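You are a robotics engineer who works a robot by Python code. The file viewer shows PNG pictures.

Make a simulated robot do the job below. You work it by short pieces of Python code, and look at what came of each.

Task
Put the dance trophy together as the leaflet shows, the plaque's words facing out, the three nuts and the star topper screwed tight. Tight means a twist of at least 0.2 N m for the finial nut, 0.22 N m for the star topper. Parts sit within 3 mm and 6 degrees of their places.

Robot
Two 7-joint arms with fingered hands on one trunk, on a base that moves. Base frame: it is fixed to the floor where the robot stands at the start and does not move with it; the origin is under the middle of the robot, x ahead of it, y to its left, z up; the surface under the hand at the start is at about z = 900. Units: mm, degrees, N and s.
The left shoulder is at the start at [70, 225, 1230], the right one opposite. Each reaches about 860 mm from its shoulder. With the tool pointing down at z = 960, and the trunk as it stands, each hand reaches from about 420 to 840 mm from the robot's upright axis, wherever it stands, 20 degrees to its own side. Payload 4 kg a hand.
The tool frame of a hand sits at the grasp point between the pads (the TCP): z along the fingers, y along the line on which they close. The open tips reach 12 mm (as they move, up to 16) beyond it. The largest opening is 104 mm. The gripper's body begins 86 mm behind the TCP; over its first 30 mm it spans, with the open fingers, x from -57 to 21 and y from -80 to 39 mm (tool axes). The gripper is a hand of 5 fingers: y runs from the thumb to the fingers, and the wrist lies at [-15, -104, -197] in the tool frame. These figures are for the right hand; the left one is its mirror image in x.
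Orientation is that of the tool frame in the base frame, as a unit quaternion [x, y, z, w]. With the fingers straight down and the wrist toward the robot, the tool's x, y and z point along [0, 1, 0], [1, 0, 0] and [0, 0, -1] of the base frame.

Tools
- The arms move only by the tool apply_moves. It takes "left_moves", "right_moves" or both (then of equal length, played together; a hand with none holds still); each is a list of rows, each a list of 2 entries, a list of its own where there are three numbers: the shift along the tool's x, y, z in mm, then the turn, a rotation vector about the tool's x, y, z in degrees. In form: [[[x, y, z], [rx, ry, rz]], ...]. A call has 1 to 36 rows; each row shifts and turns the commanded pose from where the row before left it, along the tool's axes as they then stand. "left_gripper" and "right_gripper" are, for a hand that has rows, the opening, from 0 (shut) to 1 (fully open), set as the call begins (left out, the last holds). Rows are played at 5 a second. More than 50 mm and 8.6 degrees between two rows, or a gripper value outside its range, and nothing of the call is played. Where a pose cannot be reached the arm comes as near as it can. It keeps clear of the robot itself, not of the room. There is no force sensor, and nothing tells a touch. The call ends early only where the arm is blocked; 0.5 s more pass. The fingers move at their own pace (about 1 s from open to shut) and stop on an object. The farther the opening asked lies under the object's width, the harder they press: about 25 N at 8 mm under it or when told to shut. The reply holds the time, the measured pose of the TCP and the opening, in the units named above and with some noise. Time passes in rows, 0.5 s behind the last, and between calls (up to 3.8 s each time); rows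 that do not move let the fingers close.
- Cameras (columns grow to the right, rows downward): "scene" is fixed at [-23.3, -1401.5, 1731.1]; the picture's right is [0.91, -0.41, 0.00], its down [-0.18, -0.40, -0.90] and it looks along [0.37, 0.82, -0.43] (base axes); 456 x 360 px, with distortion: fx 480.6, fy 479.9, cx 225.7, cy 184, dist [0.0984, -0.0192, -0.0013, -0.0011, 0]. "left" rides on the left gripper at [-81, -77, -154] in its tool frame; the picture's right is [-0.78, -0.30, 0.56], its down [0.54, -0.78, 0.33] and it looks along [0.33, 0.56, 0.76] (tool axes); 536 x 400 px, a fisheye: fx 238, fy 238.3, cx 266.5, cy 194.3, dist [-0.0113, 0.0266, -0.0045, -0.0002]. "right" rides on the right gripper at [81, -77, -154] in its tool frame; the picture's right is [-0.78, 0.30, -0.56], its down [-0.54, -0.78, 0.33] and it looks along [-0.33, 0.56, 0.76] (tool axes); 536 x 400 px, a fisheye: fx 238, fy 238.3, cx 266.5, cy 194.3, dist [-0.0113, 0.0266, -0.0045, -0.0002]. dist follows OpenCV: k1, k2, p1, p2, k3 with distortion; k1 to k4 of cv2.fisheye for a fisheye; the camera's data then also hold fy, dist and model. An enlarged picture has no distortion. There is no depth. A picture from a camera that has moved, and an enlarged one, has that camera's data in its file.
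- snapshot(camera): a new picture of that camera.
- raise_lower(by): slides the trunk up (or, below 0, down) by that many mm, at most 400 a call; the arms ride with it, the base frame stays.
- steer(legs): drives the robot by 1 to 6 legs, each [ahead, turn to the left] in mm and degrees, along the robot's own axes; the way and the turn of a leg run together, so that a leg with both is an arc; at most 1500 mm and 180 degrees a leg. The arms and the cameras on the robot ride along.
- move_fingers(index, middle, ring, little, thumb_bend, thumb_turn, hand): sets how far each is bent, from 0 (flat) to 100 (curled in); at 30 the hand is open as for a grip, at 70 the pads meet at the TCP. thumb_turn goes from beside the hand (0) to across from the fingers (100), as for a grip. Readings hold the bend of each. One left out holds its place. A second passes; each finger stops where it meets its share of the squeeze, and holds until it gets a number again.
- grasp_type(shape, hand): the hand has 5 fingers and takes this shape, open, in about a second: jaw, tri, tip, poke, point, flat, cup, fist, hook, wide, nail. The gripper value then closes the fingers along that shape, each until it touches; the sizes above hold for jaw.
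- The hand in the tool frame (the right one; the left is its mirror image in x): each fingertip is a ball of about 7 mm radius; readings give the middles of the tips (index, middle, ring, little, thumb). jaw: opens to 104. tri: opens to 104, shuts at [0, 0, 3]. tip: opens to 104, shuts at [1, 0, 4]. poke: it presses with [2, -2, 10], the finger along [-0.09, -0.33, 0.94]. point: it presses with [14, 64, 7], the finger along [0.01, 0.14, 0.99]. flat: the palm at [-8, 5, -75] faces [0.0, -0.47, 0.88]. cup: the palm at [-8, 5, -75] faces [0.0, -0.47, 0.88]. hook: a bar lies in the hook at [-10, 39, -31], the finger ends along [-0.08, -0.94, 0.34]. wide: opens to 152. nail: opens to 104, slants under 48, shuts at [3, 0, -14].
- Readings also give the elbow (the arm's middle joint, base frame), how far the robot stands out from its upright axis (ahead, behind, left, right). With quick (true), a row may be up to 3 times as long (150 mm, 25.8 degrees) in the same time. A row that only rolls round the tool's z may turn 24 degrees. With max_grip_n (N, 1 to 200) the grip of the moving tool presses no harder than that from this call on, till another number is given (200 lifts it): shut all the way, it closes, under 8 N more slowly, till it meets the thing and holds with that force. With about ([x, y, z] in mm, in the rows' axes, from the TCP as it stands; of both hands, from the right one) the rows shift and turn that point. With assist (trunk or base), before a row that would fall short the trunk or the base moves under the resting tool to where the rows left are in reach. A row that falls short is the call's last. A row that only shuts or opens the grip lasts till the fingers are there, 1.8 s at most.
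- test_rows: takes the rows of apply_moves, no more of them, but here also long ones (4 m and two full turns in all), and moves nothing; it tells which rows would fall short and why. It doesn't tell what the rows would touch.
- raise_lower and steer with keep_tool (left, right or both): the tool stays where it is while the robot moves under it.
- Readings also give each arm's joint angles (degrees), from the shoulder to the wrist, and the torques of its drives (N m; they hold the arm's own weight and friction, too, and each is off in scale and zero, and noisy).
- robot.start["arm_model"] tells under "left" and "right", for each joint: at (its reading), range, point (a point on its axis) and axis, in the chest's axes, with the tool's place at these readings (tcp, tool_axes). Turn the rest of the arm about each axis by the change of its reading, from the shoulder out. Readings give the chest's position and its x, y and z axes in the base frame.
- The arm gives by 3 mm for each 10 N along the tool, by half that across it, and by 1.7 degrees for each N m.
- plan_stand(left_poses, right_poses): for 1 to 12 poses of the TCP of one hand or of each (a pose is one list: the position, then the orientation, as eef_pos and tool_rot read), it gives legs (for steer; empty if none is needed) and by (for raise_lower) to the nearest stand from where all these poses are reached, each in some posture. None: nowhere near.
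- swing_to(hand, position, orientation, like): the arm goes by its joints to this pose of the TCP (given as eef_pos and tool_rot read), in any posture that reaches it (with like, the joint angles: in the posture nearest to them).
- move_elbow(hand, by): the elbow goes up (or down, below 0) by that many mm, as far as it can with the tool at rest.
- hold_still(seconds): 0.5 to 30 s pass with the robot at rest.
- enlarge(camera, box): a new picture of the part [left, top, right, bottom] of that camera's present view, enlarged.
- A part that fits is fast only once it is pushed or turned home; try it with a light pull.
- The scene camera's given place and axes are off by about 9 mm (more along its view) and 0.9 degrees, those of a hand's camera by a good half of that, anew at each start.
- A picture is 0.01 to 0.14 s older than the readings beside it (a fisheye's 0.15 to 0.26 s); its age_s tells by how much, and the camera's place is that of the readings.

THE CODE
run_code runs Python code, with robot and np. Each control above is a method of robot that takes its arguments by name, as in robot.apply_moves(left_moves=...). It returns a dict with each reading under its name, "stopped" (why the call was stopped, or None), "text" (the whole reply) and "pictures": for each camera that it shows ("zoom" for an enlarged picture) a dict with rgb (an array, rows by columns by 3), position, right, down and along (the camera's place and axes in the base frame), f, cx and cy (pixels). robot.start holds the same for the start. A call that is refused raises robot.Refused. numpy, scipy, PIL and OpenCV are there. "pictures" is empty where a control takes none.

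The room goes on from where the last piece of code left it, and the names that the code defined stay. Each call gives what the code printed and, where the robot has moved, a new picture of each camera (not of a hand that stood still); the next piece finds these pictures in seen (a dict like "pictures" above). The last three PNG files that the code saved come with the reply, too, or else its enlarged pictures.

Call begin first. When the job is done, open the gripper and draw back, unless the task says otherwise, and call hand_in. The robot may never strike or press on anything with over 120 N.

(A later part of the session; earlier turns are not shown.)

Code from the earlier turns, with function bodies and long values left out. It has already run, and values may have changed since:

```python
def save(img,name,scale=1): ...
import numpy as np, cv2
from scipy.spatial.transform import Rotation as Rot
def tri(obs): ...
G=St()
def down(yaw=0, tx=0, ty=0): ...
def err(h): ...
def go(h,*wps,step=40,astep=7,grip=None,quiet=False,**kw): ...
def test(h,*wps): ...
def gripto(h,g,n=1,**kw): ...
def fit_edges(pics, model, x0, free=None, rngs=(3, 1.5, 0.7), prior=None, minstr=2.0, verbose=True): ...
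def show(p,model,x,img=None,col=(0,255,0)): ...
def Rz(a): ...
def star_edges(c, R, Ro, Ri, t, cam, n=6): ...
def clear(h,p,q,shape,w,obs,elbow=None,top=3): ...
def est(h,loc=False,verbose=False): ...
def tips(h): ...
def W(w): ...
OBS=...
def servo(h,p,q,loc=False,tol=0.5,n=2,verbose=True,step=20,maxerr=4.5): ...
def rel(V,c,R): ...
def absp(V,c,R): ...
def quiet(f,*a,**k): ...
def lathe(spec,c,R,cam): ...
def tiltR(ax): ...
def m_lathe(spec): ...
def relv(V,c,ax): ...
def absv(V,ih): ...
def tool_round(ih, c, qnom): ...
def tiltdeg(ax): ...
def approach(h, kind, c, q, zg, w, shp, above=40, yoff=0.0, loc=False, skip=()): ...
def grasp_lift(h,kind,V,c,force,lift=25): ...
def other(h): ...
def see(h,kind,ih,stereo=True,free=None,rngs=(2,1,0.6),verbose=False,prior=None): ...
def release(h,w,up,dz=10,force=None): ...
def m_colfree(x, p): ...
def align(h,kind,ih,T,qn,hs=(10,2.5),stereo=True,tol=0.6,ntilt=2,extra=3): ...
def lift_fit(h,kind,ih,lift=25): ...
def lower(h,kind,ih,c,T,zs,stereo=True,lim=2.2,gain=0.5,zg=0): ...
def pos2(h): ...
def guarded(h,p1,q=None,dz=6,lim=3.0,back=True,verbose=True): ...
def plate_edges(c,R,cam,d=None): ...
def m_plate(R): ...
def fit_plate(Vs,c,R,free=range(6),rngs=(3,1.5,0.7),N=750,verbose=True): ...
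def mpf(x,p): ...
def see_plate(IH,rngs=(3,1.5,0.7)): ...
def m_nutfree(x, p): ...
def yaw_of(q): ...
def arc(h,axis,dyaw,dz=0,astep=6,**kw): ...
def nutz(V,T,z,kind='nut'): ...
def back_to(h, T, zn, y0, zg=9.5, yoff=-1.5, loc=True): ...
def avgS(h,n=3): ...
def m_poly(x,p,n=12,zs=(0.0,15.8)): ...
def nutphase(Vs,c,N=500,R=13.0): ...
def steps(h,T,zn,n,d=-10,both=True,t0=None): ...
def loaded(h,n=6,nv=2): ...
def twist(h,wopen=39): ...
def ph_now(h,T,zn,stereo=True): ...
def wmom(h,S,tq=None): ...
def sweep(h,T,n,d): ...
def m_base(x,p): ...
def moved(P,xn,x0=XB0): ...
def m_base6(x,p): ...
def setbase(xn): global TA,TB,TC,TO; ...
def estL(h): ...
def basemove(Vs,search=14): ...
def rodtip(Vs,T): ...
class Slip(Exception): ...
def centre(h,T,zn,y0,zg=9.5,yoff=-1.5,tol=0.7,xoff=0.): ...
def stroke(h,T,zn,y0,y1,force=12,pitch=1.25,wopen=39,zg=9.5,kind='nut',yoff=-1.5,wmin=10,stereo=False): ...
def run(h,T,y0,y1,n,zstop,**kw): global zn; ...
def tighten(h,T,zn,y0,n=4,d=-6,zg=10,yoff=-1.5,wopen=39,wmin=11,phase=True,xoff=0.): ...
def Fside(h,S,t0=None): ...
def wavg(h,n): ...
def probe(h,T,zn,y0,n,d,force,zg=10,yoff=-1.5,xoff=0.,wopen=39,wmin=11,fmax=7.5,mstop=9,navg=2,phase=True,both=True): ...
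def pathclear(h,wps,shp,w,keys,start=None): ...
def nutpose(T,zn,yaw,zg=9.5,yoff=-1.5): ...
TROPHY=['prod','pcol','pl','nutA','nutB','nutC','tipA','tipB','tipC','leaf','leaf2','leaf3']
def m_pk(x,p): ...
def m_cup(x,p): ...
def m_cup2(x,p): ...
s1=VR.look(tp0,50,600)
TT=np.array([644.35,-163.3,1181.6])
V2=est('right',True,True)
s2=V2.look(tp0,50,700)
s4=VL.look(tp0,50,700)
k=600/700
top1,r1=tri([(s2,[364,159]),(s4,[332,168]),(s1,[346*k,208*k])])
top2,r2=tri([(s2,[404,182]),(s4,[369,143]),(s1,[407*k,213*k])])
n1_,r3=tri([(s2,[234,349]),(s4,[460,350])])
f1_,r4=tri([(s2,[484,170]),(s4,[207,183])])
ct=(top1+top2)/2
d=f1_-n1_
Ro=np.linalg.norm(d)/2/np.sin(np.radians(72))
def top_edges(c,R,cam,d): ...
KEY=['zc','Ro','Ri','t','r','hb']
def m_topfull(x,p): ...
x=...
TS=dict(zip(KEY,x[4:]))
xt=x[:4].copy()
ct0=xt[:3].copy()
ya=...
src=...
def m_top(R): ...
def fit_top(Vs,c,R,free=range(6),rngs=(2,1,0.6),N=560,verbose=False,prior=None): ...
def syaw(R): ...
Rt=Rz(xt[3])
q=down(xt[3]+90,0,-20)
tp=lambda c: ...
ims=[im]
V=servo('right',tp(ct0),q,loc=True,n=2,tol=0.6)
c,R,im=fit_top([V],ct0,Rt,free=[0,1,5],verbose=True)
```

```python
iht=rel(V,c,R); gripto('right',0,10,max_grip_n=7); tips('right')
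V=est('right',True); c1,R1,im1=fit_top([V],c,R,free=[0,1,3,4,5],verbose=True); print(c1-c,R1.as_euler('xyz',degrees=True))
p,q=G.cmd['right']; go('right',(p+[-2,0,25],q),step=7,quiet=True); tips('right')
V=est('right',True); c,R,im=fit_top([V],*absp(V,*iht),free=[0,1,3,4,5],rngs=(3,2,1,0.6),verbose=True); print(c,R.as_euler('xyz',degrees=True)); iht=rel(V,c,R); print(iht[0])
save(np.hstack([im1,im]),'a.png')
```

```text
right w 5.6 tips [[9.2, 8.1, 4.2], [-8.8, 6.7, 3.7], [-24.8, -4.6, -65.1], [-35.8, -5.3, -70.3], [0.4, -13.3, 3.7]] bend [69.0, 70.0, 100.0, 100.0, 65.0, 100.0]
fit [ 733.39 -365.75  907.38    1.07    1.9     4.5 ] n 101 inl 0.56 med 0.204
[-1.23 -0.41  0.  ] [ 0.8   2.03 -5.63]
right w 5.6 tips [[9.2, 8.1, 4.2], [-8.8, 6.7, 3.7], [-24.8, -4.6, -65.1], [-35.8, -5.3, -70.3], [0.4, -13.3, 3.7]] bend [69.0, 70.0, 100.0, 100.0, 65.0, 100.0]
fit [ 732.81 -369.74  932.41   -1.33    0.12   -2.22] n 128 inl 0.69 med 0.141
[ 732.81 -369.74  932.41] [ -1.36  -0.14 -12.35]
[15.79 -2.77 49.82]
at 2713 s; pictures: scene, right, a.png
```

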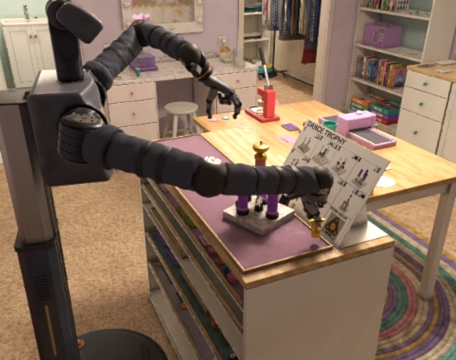

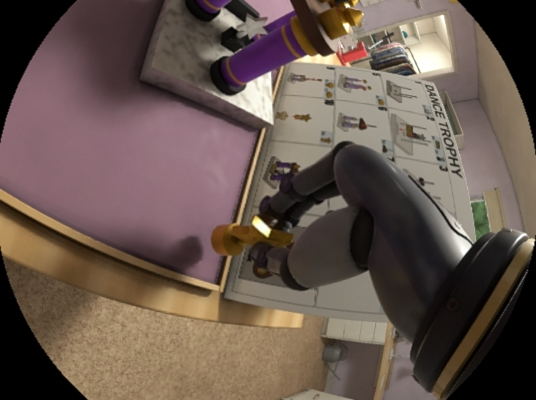

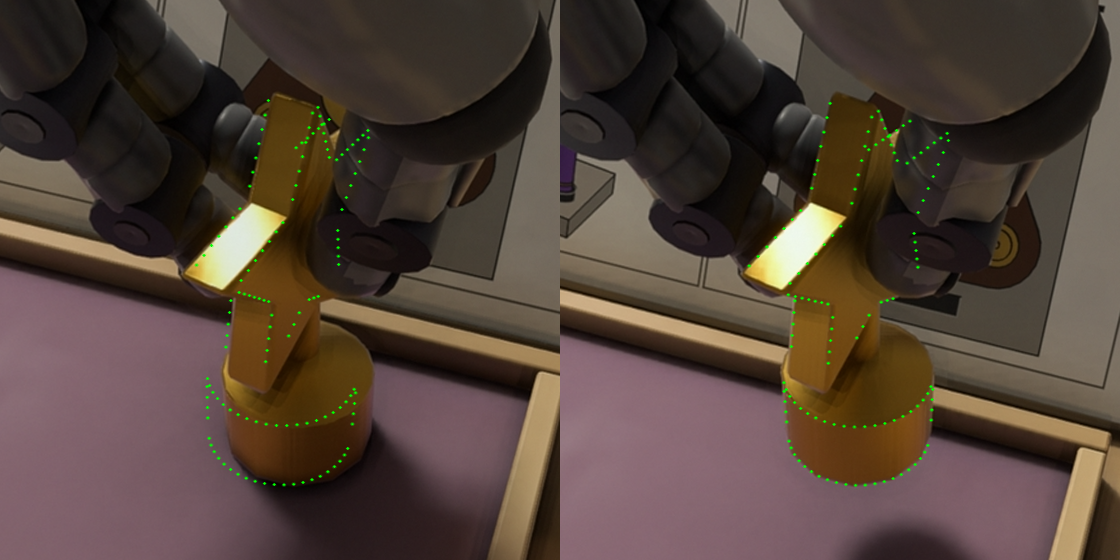

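```python
go('left',([600,30,1250],down(-20)),step=25)
def tool_top(iht,c,qnom):
    return tool_round((iht[0],iht[1].apply([0,0,1.])),c,qnom)
G.cmd['right']=(V.p,V.q); p,q=G.cmd['right']; qn=down(80,0,-20)
wps=[(p+[-25,0,110],q),([660,-330,1270],qn),tool_top(iht,TT+[0,0,28],qn)]
print(pathclear('right',wps,'tri',8,TROPHY),test('right',*wps).split('\n')[0])
go('right',*wps,step=18); tips('right')
def see_top(h,iht,rngs=(2,1,0.6),stereo=True):
    V=est(h,True); Vs=[V]+([est(other(h),True)] if stereo else [])
    c,R,im=fit_top(Vs,*absp(V,*iht),rngs=rngs); return V,c,R,im
V,c,R,im=see_top('right',iht,(3,2,1,0.6)); iht=rel(V,c,R); print(c-TT,R.as_euler('xyz',degrees=True),iht[0]); save(im,'a.png',1.2)
```

```text
left t 2714.0 p [ 600.4   30.2 1250.9] err [0.4 0.2 0.9] aerr [-0.04  0.25 -0.2 ] w 68.7 J [126.6, 43.2, -104.6, 115.2, 85.9, -71.2, 64.2]
[(32.2, 'leaf', 5), (99.6, 'leaf2', 5), (67.3, 'prod', 2)] every row is in reach
right t 2720.2 p [ 643.1 -160.6 1262.5] err [0.52 0.56 0.64] aerr [-0.09 -0.   -0.2 ] w 5.8 J [110.6, 35.8, -92.9, 88.3, 116.6, -58.4, -45.2]
right w 5.8 tips [[9.4, 7.5, 4.4], [-8.8, 6.7, 3.7], [-24.9, -3.5, -65.1], [-37.2, -5.4, -70.4], [-0.9, -13.0, 1.8]] bend [70.0, 70.0, 100.0, 100.0, 65.0, 100.0]
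[-1.68 -1.26 29.48] [ -0.47   0.41 -11.29] [16.51 -4.17 48.01]
at 2721 s; pictures: scene, right, left, a.png
```

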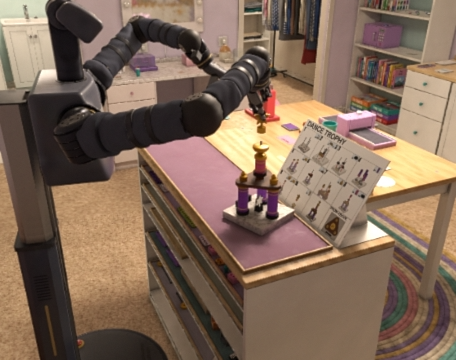

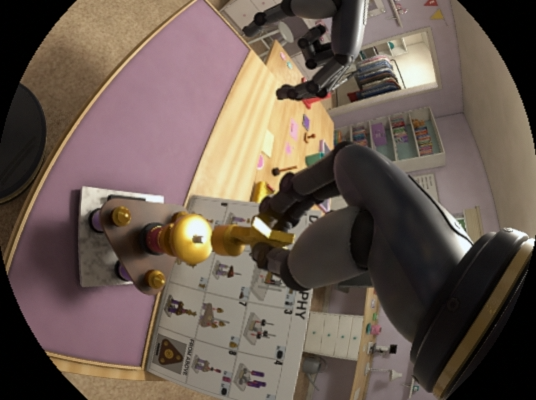

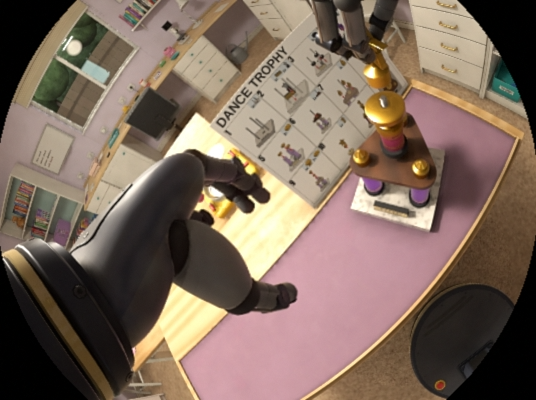

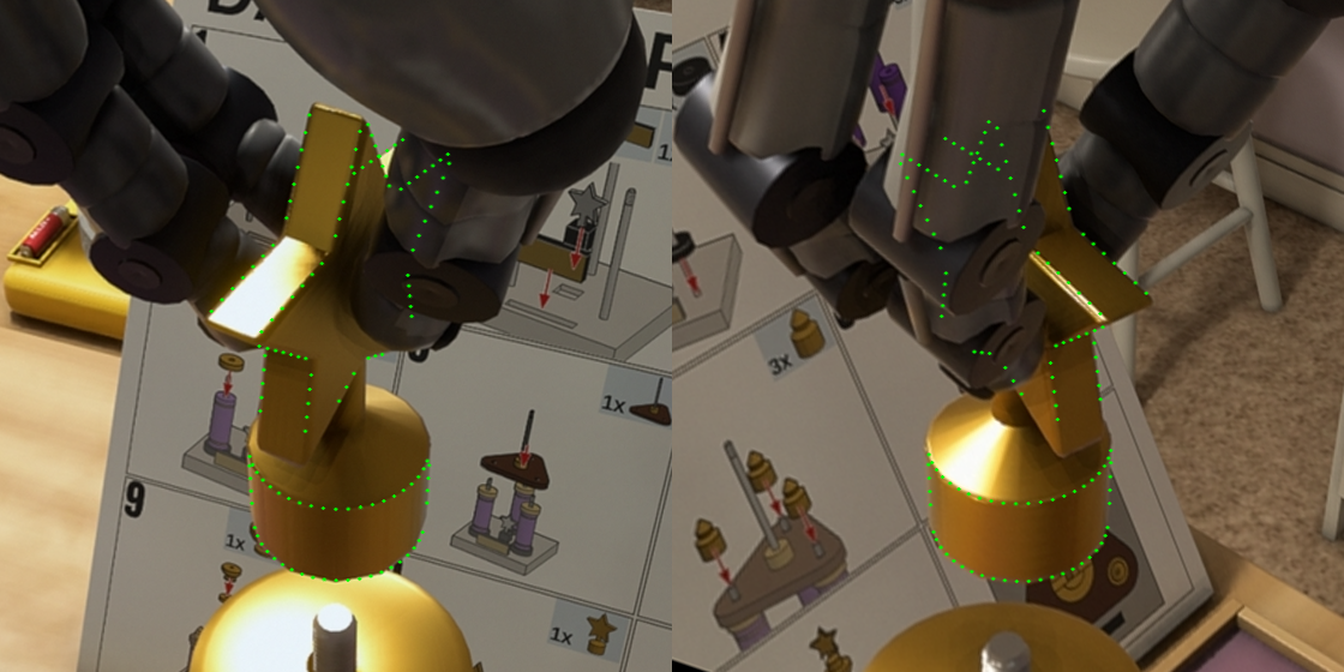

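```python
t,im=rodtip([est('right',True),est('left',True)],TT); print(t-TT); save(im,'b.png')
if np.linalg.norm(t-TT)<1.2: TT2=(t+TT)/2; TT2[2]=TT[2]
else: TT2=TT.copy()
for i,hh in enumerate([10,2.5,1.5,1.5,1.5,1.5]):
    if i>=3 and np.linalg.norm((c-TT2)[:2])<0.4: break
    assert np.linalg.norm(V.p-G.cmd['right'][0])<6
    G.cmd['right']=(V.p,V.q)
    if i<2: p,q=tool_top(iht,TT2+[0,0,hh],qn)
    else: q=V.q; p=V.p+(TT2+[0,0,hh]-c)
    go('right',(p,q),step=8,quiet=True)
    V,c,R,im=see_top('right',iht); iht=rel(V,c,R); print(c-TT2,R.as_euler('xyz',degrees=True),iht[0])
G.cmd['right']=(V.p,V.q); save(im,'a.png',1.2)
```

```text
fit [ 644.25 -163.19 1173.94    0.      0.  ] n 63 inl 0.97 med 0.09
[-0.1   0.11  0.34]
[0.37 0.17 9.58] [ -0.25  -1.05 -12.85] [15.66 -4.29 48.7 ]
[-0.32 -0.44  2.78] [ -0.12  -0.3  -12.47] [15.66 -4.25 48.65]
[ 0.19 -0.65  1.42] [ -0.12  -0.26 -12.65] [15.79 -4.32 48.56]
[-2.48 -2.4   2.26] [ -4.53   2.13 -11.63] [17.59 -7.71 47.74]
[1.51 1.9  0.48] [ -2.38   1.11 -11.6 ] [16.77 -5.91 48.14]
[-0.51 -1.23  2.02] [ -3.84   1.7  -12.8 ] [17.2  -7.21 48.46]
at 2728 s; pictures: scene, right, b.png, a.png
```

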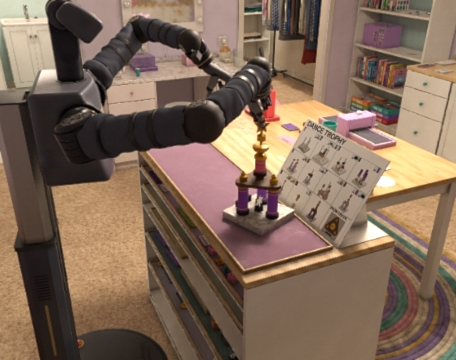

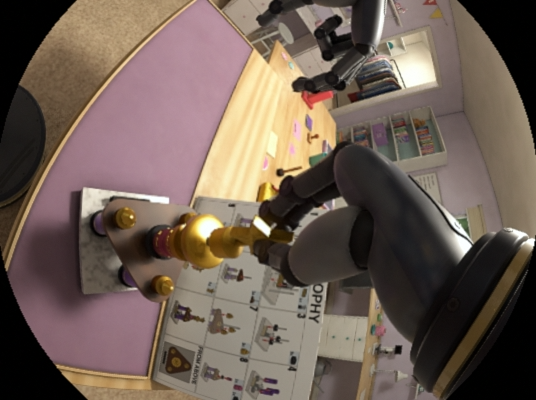

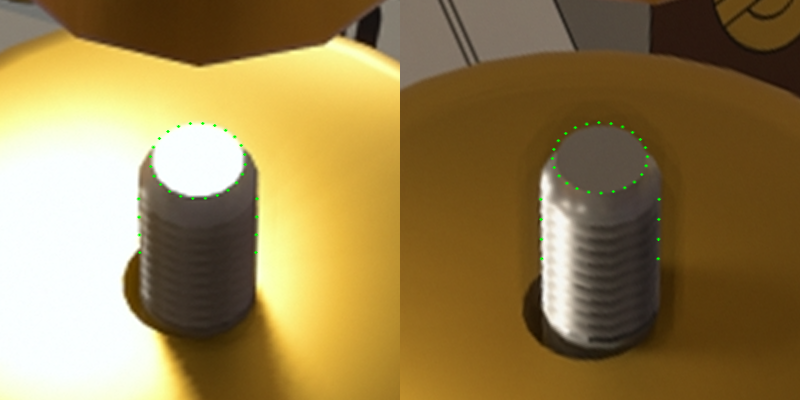

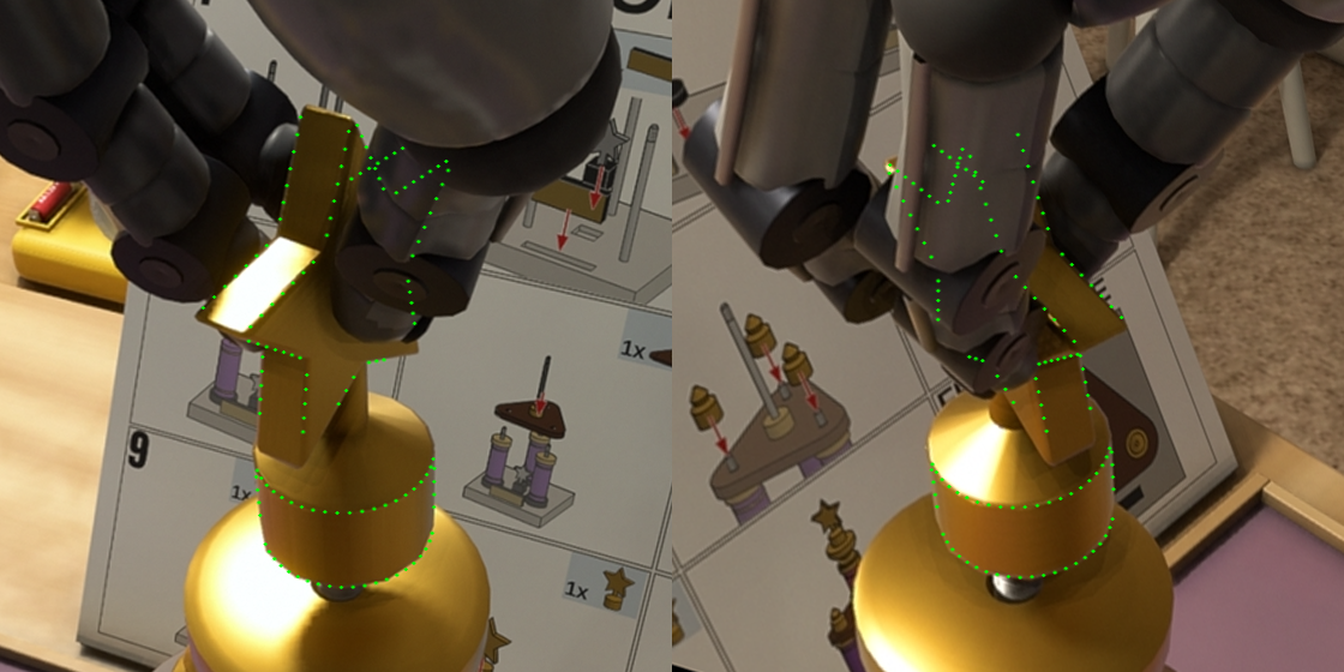

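```python
tips('right')
for i,hh in enumerate([7,7,4]):
    G.cmd['right']=(V.p,V.q)
    if i==0: go('right',(V.p+[0,0,4],V.q),quiet=True)
    p,q=tool_top(iht,TT2+[0,0,hh],qn); go('right',(p,q),step=8,quiet=True)
    V,c,R,im=see_top('right',iht,(3,2,1,0.6)); iht=rel(V,c,R); print(c-TT2,R.as_euler('xyz',degrees=True),iht[0],G.S['right_gripper_width'])
G.cmd['right']=(V.p,V.q); save(im,'a.png',1.2); tips('right')
```

```text
right w 0.9 tips [[9.1, 4.2, 2.5], [-8.8, 4.7, 3.7], [-24.9, -3.5, -65.1], [-37.2, -5.4, -70.4], [-0.5, -9.5, 1.5]] bend [71.0, 71.0, 100.0, 100.0, 68.0, 100.0]
[-0.13 -0.58  6.32] [ -0.4    0.4  -12.01] [17.19 -7.2  48.78] 0.9
[-0.36  0.78  7.17] [ -0.01   0.14 -11.58] [17.18 -7.21 48.72] 0.9
[ 1.36 -0.39  4.48] [  0.03  -1.24 -10.51] [16.34 -7.35 49.22] 0.0
right w 0.0 tips [[7.7, 3.5, 3.7], [-8.8, 4.7, 3.7], [-24.9, -3.5, -65.1], [-37.2, -5.4, -70.4], [-1.3, -10.5, 3.4]] bend [71.0, 71.0, 100.0, 100.0, 68.0, 100.0]
at 2731 s; pictures: scene, right, a.png
```

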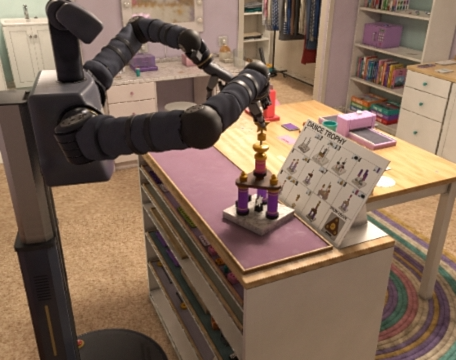

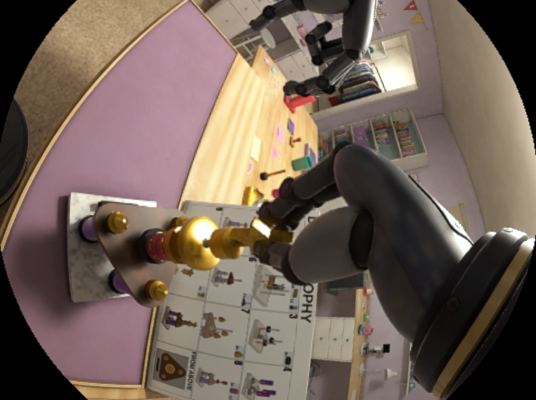

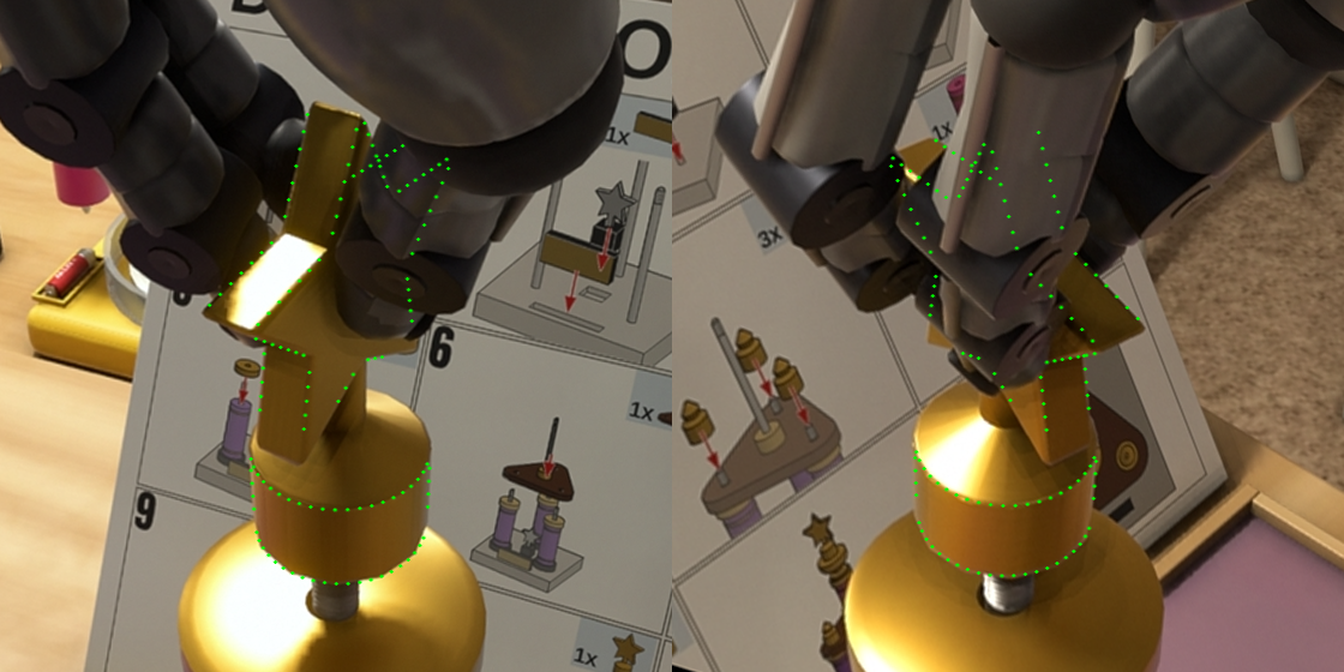

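```python
for i in range(4):
    G.cmd['right']=(V.p,V.q); go('right',(V.p+(TT2+[0,0,2.2]-c),V.q),quiet=True)
    V,c,R,im=see_top('right',iht); iht=rel(V,c,R); print(c-TT2,R.as_euler('xyz',degrees=True),iht[0])
    if np.linalg.norm((c-TT2)[:2])<0.6: break
G.cmd['right']=(V.p,V.q); p,q=G.cmd['right']; off=p[2]-c[2]; e=(TT2-c)[:2]; ih0=iht
if np.linalg.norm(e)<0.8:
    for k,z in enumerate([-1.5,-4,-7,-9.5,-11]):
        g=0.6 if k==0 else 0.15
        p=np.array([p[0]+g*e[0],p[1]+g*e[1],TT2[2]+z+off]); go('right',(p,q),step=4,quiet=True)
        V,c,R,im=see_top('right',iht); iht=rel(V,c,R); lag=c[2]-TT2[2]-z; hx=(V.p+V.q.apply(ih0[0])-TT2)[:2]; e=np.clip(-hx,-1,1)
        print(z,c-TT2,R.as_euler('xyz',degrees=True),'lag',round(lag,1),'hand',hx,'slip',iht[0]-ih0[0])
        if lag>1.3 or np.abs(tiltdeg(R.apply([0,0,1]))).max()>6: print('resistance'); break
save(im,'a.png',1.2)
```

```text
[-0.1   0.4   1.97] [  0.28  -1.44 -10.84] [16.2  -7.32 49.06]
-1.5 [ 0.27 -0.05 -1.33] [ 0.12 -1.28 -9.56] lag 0.2 hand [ 0.03 -0.16] slip [0.01 0.1  0.6 ]
-4 [-0.39 -0.65 -3.92] [-0.65 -0.89 -8.61] lag 0.1 hand [ 0.38 -0.03] slip [ 0.88 -0.82  0.47]
-7 [ 0.11 -0.48 -7.69] [-0.42 -1.25 -9.03] lag -0.7 hand [ 0.56 -0.04] slip [ 0.73 -0.62  0.85]
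-9.5 [ 0.06 -0.25 -9.47] [-0.35 -0.16 -8.83] lag 0.0 hand [1.04 0.04] slip [ 1.16 -0.56  0.43]
-11 [-0.01 -0.2  -9.55] [-0.29 -0.2  -8.85] lag 1.5 hand [0.91 0.19] slip [ 0.96 -0.6   0.15]
resistance
at 2737 s; pictures: scene, right, a.png
```

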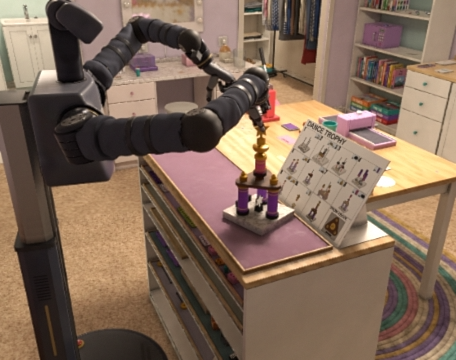

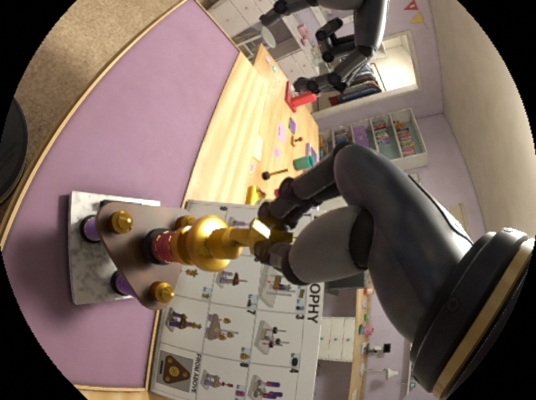

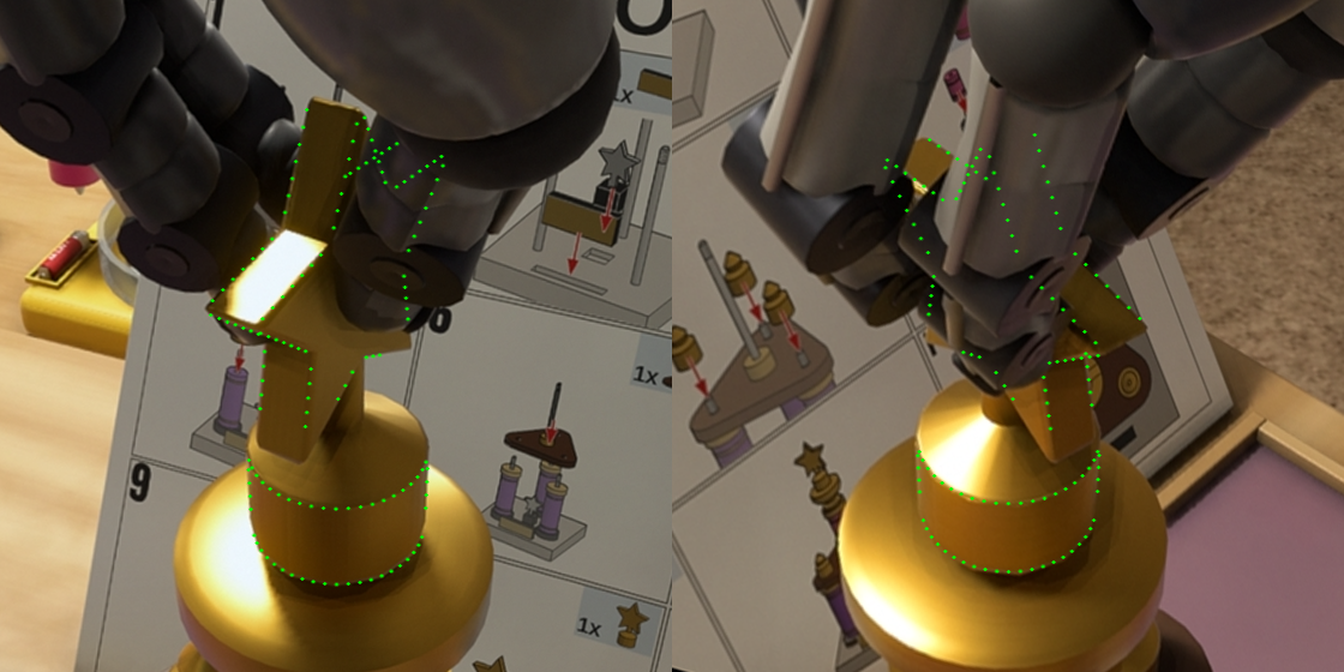

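```python
p,q=G.cmd['right']; go('right',(p+[0,0,1.0],q),quiet=True)
gripto('right',W(68),6); tips('right')
go('left',([600,100,1245],down(-25)),step=25)
src='''
def toppose(zt,yaw,zg=49.,xoff=0.,yoff=-1.0):
    q=down(yaw); return TT+[0,0,zt+zg]-q.apply([xoff,yoff,3.5]),q
def topnow(zt,sy,V=None,rngs=(2.5,1.5,0.8,0.5)):
    V=V or est('right',True); Vs=[V,est('left',True)]
    c,R,im=fit_top(Vs,TT+[0,0,zt],Rz(sy),free=[0,1,2,5],rngs=rngs); return c,syaw(R),im
def swing(zt,y1,zg=49.,xoff=0.):
    yc=yaw_of(G.cmd['right'][1]); n=int(max(1,np.ceil(abs(y1-yc)/8)))
    go('right',*[toppose(zt,yc+(y1-yc)*i/n,zg,xoff) for i in range(1,n+1)],astep=8.5,quiet=True)
    return servo('right',*toppose(zt,y1,zg,xoff),loc=True,n=2,tol=0.6,verbose=False,maxerr=5)
'''
open('/workdir/top.py','a').write(src); exec(src)
V=est('right',True); G.cmd['right']=(V.p,V.q); zt=-9.55; sy=-8.85
go('right',toppose(zt,81),step=5,astep=5); V=swing(zt,81)
c,sy,im=topnow(zt,sy,V); zt=c[2]-TT[2]; print(c-TT,sy,G.S['right_joint angles']); save(im,'a.png',1.2)
print(test('right',*[toppose(zt,y) for y in (40,0,-50,-100)]).split('\n')[0])
```

```text
right w 68.9 tips [[9.6, 41.7, 3.9], [-9.2, 40.7, 4.3], [-25.6, -6.4, -54.3], [-36.5, -8.0, -61.9], [-0.9, -42.1, 3.1]] bend [44.0, 44.0, 95.0, 96.0, 43.0, 99.0]
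left t 2741.4 p [ 602.   100.9 1246.7] err [2.  0.9 1.7] aerr [-0.03  0.25 -0.16] w 68.7 J [126.6, 57.0, -104.9, 118.9, 87.8, -69.3, 49.1]
right t 2743.3 p [ 645.6 -160.3 1225.3] err [1.09 2.01 0.75] aerr [0.35 0.09 0.17] w 68.9 J [104.4, 27.4, -92.1, 69.7, 128.6, -73.8, -50.3]
[-0.13  0.3  -9.76] -9.522719500417557 [104.3, 27.3, -92.2, 69.5, 128.3, -73.9, -50.1]
every row is in reach
at 2746 s; pictures: scene, right, left, a.png
```

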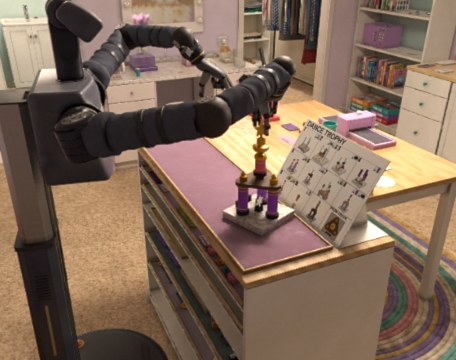

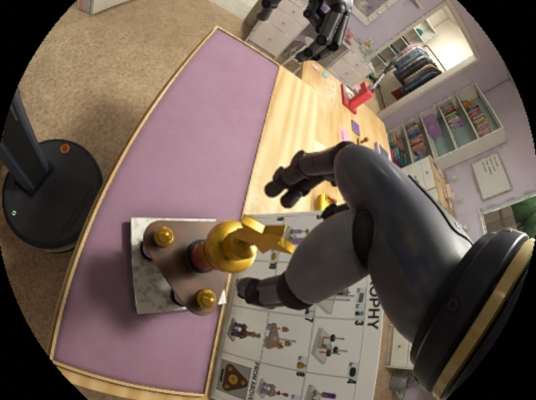

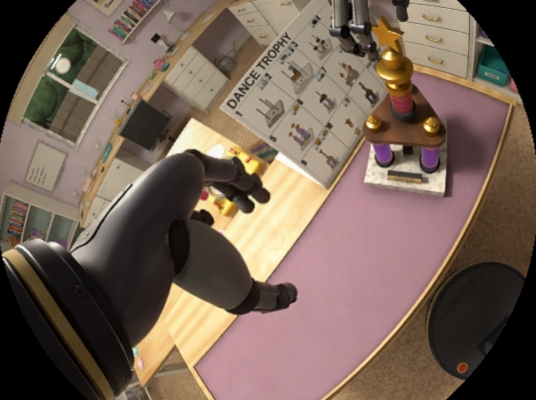

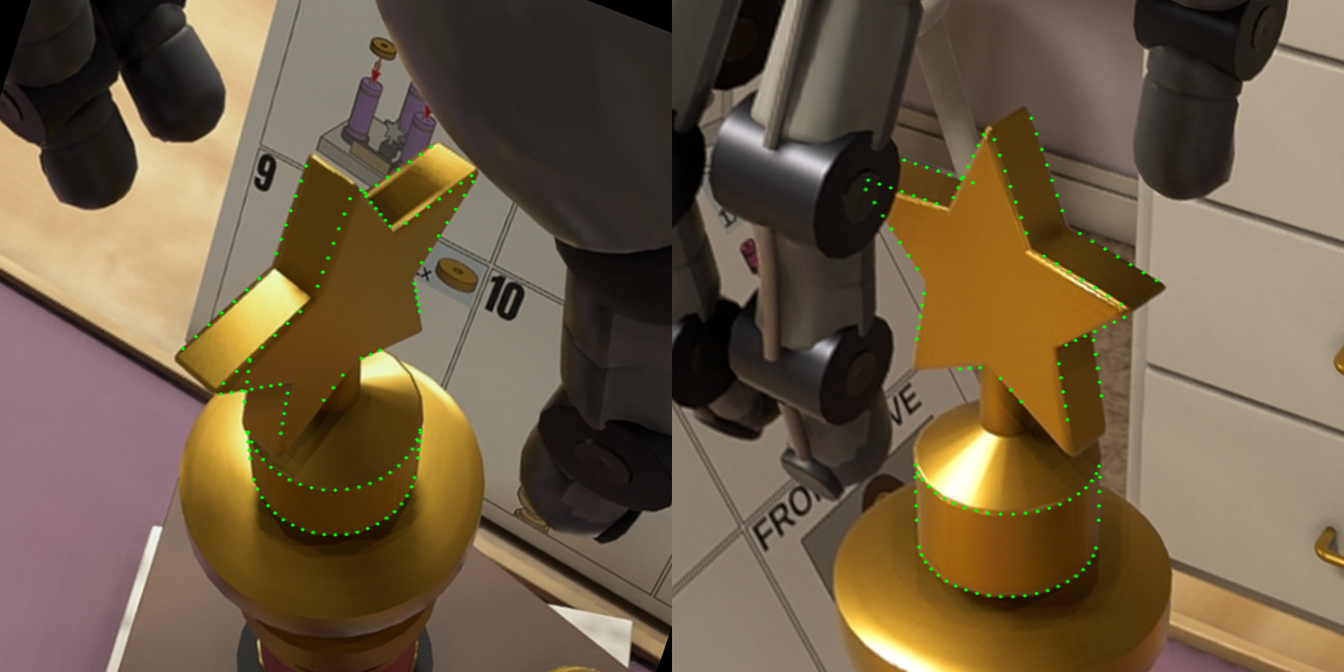

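```python
src='''
def topstroke(zt,sy,total,nseg,force=10,mstop=0.13,navg=1,xoff=0.,verbose=True):
    h='right'; y0=yaw_of(G.cmd[h][1]); gripto(h,W(30),2); m0,M0=wavg(h,3)
    gripto(h,0,6,max_grip_n=force); L=[]; done=0
    for i in range(nseg+1):
        if i: arc(h,TT[:2],total/nseg,dz=1.25*total/nseg/360); done+=total/nseg
        m,M=wavg(h,navg)
        if m-m0>mstop and navg==1: m,M=wavg(h,3)
        e=err(h)[0]; L.append([done,m-m0,(M-M0)[1]/0.2,-(M-M0)[0]/0.2,G.S[h+'_gripper_width'],*e])
        if m-m0>mstop or np.linalg.norm(e[:2])>6: break
    V=est(h,True); c,syl,im=topnow(zt+1.25*done/360,sy+done,V,rngs=(4,2.5,1.5,0.8,0.5))
    gripto(h,W(68),5); m1,M1=wavg(h,3)
    c2,sy2,im=topnow(zt+1.25*done/360,syl)
    if verbose: print(' turn twist Fx Fy w err'); print(np.array(L))
    print('m0 %.2f m1 %.2f'%(m0,m1),'held',c-TT,round(syl,1),'free',c2-TT,round(sy2,1),'turned',round((sy2-sy-done+90)%180-90+done,1),'base',basemove([est('left',True),V])[0])
    return c2[2]-TT[2],sy2,im
'''
open('/workdir/top.py','a').write(src); exec(src)
zt,sy,im=topstroke(zt,sy,-176,4); save(im,'a.png',1.2); print(G.S['right_joint angles'],G.S['right_elbow'])
```

```text
turn twist Fx Fy w err
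[[   0.     -0.03   -0.2     1.46    4.4     0.02    0.37   -0.52]
 [ -44.      0.08    0.31    2.54    4.1    -0.19    0.72   -0.07]
 [ -88.      0.03    1.69    3.27    3.6    -0.4     0.92    0.18]
 [-132.      0.12    2.88    1.52    4.      0.05    0.94    0.44]
 [-176.      0.12    3.64   -0.09    4.6     0.05    2.56    1.19]]
m0 0.05 m1 0.10 held [  0.     0.29 -10.2 ] 178.8 free [ -0.03   0.11 -10.31] 178.1 turned -172.3 base [ 645.09 -162.98   22.35]
[119.2, -1.8, -117.1, 61.3, 103.6, -109.9, 135.5] [406.2, -257.5, 1449.9]
at 2764 s; pictures: scene, right, a.png
```

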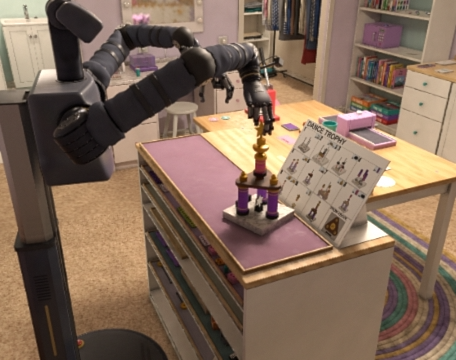

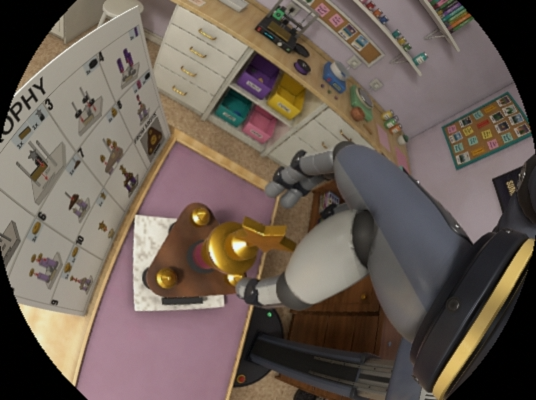

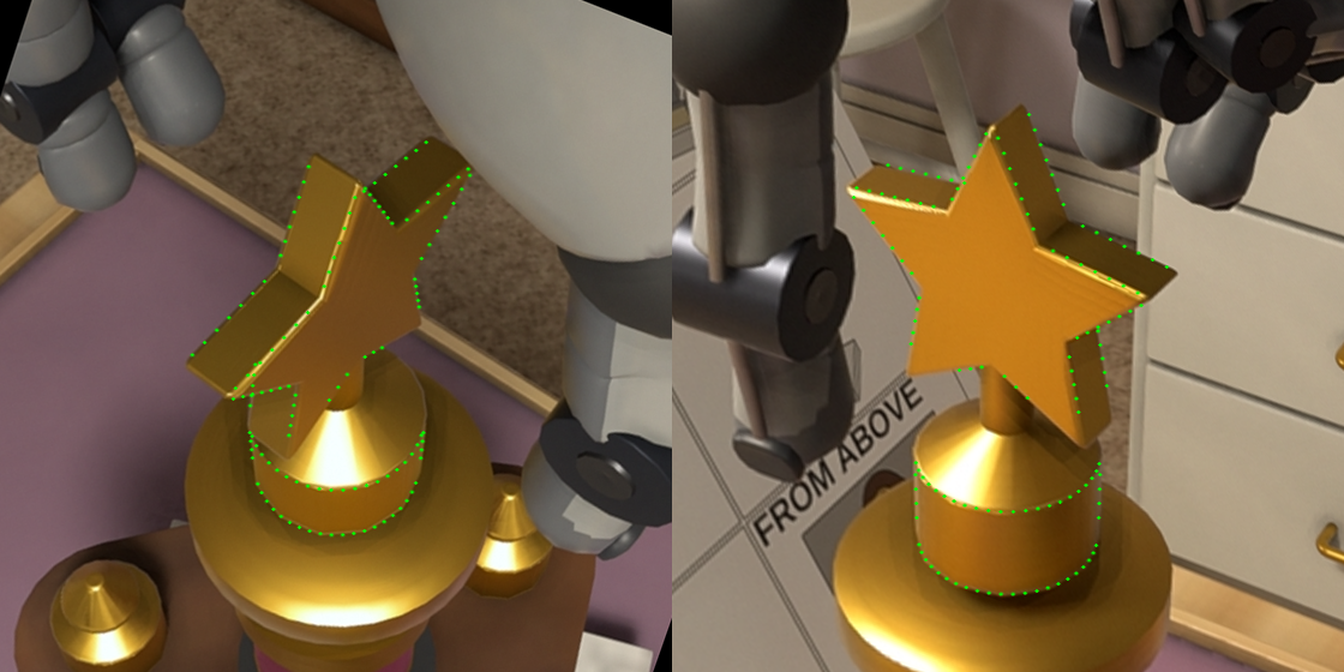

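```python
TURN=-172.3
for k in range(6):
    y0=(sy+90+60)%180-60; tot=max(-184,-97-y0)
    if zt+1.25*tot/360<-14.1: break
    V=swing(zt,y0); s0=sy
    zt,sy,im=topstroke(zt,y0-90,tot,4,mstop=0.2,verbose=False); TURN+=((sy-s0-tot+90)%180-90)+tot
    print(k,'y0',round(y0,1),'zt',round(zt,2),'total',round(TURN))
save(im,'a.png',1.2)
```

```text
m0 0.01 m1 0.11 held [  0.01   0.17 -11.01] 175.7 free [ -0.02   0.18 -10.97] 176.1 turned -182.1 base [ 645.11 -162.93   22.38]
0 y0 88.1 zt -10.97 total -354
m0 0.06 m1 0.09 held [  0.33   0.3  -11.43] 177.3 free [  0.11   0.37 -11.39] 177.4 turned -178.7 base [ 645.07 -162.15   22.53]
1 y0 86.1 zt -11.39 total -533
m0 0.00 m1 0.05 held [  0.16   0.26 -12.07] 177.2 free [  0.11   0.22 -12.08] 177.4 turned -180.0 base [ 644.5  -163.77   21.95]
2 y0 87.4 zt -12.08 total -713
m0 0.09 m1 0.10 held [  0.09   0.28 -12.64] 176.6 free [  0.08   0.18 -12.68] 176.9 turned -180.5 base [ 644.79 -163.85   21.98]
3 y0 87.4 zt -12.68 total -894
m0 -0.01 m1 0.11 held [ -0.05   0.46 -13.24] 176.5 free [  0.01   0.27 -13.3 ] 176.5 turned -180.4 base [ 645.79 -162.36   22.54]
4 y0 86.9 zt -13.3 total -1074
m0 0.06 m1 0.05 held [ -0.09   0.43 -13.9 ] 178.8 free [ -0.1    0.36 -13.96] 178.6 turned -177.8 base [ 646.52 -163.04   22.45]
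5 y0 86.5 zt -13.96 total -1252
at 2910 s; pictures: scene, right, a.png
```

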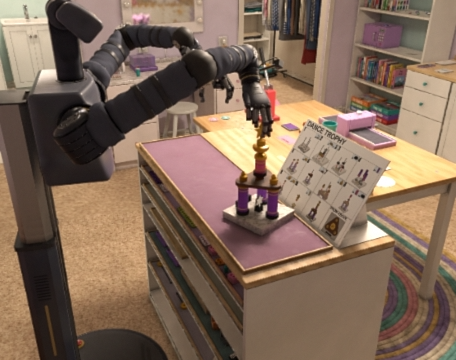

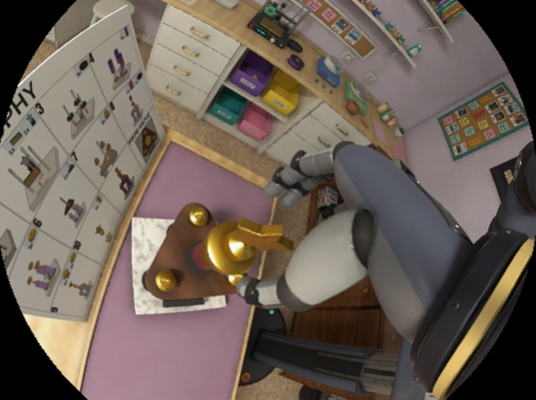

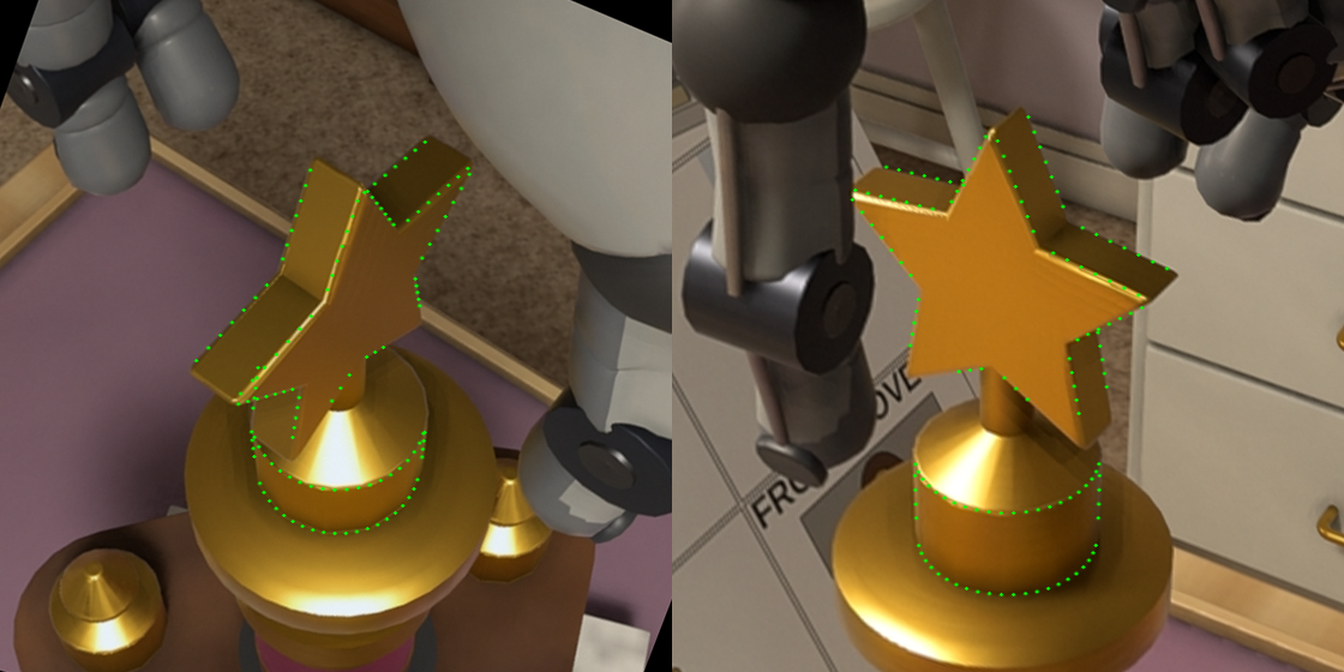

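```python
src='''
def topsteps(zt,sy,n,d,force,mstop,lagstop=14,navg=3,xoff=0.,errstop=5):
    h='right'; gripto(h,W(30),2); m0,M0=wavg(h,5); gripto(h,0,6,max_grip_n=force); L=[]; s=sy; lag0=None
    for i in range(n+1):
        if i: arc(h,TT[:2],d)
        m,M=wavg(h,navg); V=est(h,True); hy=yaw_of(V.q); guess=s+(d*0.8 if i else 0)
        c,s,im=topnow(zt,guess,V,rngs=(4,2.5,1.5,0.8,0.5)); lag=(s+90-hy+90)%180-90
        e=V.p-G.cmd[h][0]; L.append([hy,s,lag,m-m0,(M-M0)[1]/0.2,-(M-M0)[0]/0.2,G.S[h+'_gripper_width'],*(c-TT)])
        if m-m0>mstop or lag>lagstop or np.linalg.norm((c-TT)[:2])>errstop: break
    gripto(h,W(68),5); m1,M1=wavg(h,5); V=est(h,True); c2,s2,im2=topnow(zt,s,V)
    print(' hand star lag twist Fx Fy w pos'); print(np.array(L))
    print('m0 %.2f m1 %.2f'%(m0,m1),'free',c2-TT,round(s2,1),'base',basemove([est('left',True),V])[0])
    return c2[2]-TT[2],s2,np.vstack([im,im2])
'''
open('/workdir/top.py','a').write(src); exec(src)
y0=(sy+90+60)%180-60; V=swing(-14.2,y0)
zt,sy,im=topsteps(-14.2,y0-90,12,-15,14,0.17); save(im,'a.png')
```

```text
hand star lag twist Fx Fy w pos
[[  88.35   -1.08    0.57    0.     -0.88   -1.66    1.3     0.02    0.14  -14.29]
 [  73.65  -12.59    3.76    0.02   -2.5    -0.33    1.      0.03    0.03  -14.16]
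 [  58.3   -26.24    5.46    0.03   -0.65   -0.91    0.9    -0.05    0.15  -14.15]
 [  43.4   -40.76    5.83    0.07   -0.33   -0.25    0.9     0.24   -0.05  -14.21]
 [  28.22  -55.16    6.62    0.08    1.03   -1.64    1.2     0.28    0.05  -14.17]
 [  13.39  -73.02    3.58    0.12    0.92   -0.68    1.6    -0.21    0.16  -13.98]
 [  -1.42  -87.73    3.7     0.12    1.99    0.02    1.5    -0.13    0.56  -14.16]
 [ -16.47 -100.16    6.31    0.16    2.22    0.08    1.5     0.15    0.13  -14.5 ]
 [ -31.67 -115.29    6.38    0.15    3.01    0.6     1.6     0.39   -0.41  -15.25]
 [ -46.53 -129.36    7.17    0.18    1.66   -0.63    1.7     0.14   -0.11  -14.83]]
m0 0.02 m1 0.07 free [  0.12  -0.04 -14.79] -129.7 base [ 645.59 -162.35   22.49]
at 2946 s; pictures: scene, right, a.png
```

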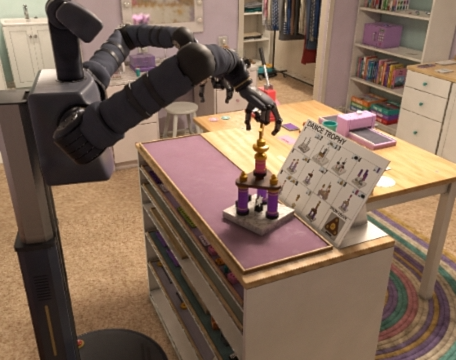

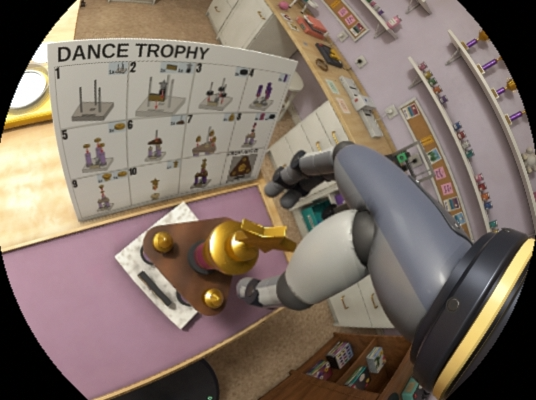

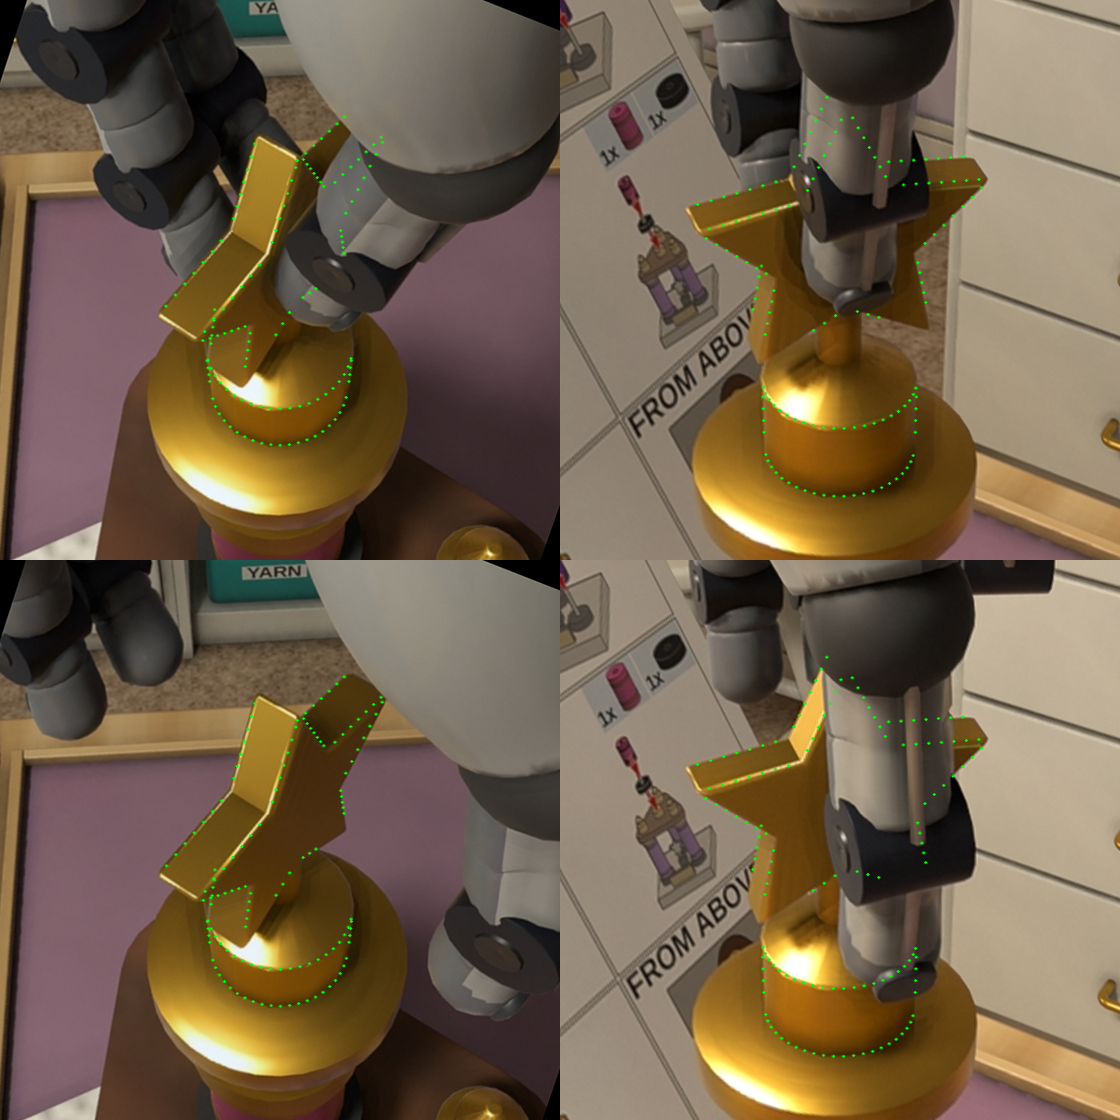

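```python
zt=-14.6; y0=(sy+90+60)%180-60
print(sy,y0)
# hand yaw for a square grip; take the branch with room to turn clockwise
y0=y0 if y0>-45 else y0+180
V=swing(zt,y0); 
zt_,sy,im=topsteps(zt,y0-90,4,-12,200,0.36,lagstop=22); save(im,'a.png')
```

```text
-129.69394033977076 -39.69394033977076
 hand star lag twist Fx Fy w pos
[[ -39.65 -126.15    3.5     0.09    0.73    1.08    0.4     0.16    0.03  -14.74]
 [ -51.48 -130.18   11.3     0.14   -0.96    1.9     0.5     0.05    0.01  -14.73]
 [ -63.6  -148.74    4.86    0.11   -2.1     1.33    0.6    -0.11    0.24  -14.7 ]
 [ -75.26 -163.55    1.71    0.14   -1.06    3.47    1.2    -0.18    0.61  -14.15]
 [ -87.21 -170.73    6.48    0.23   -0.2     2.46    1.5    -0.2     0.48  -14.39]]
m0 0.06 m1 0.10 free [ -0.22   0.32 -14.39] -170.0 base [ 645.29 -162.45   22.47]
at 2969 s; pictures: scene, right, a.png
```

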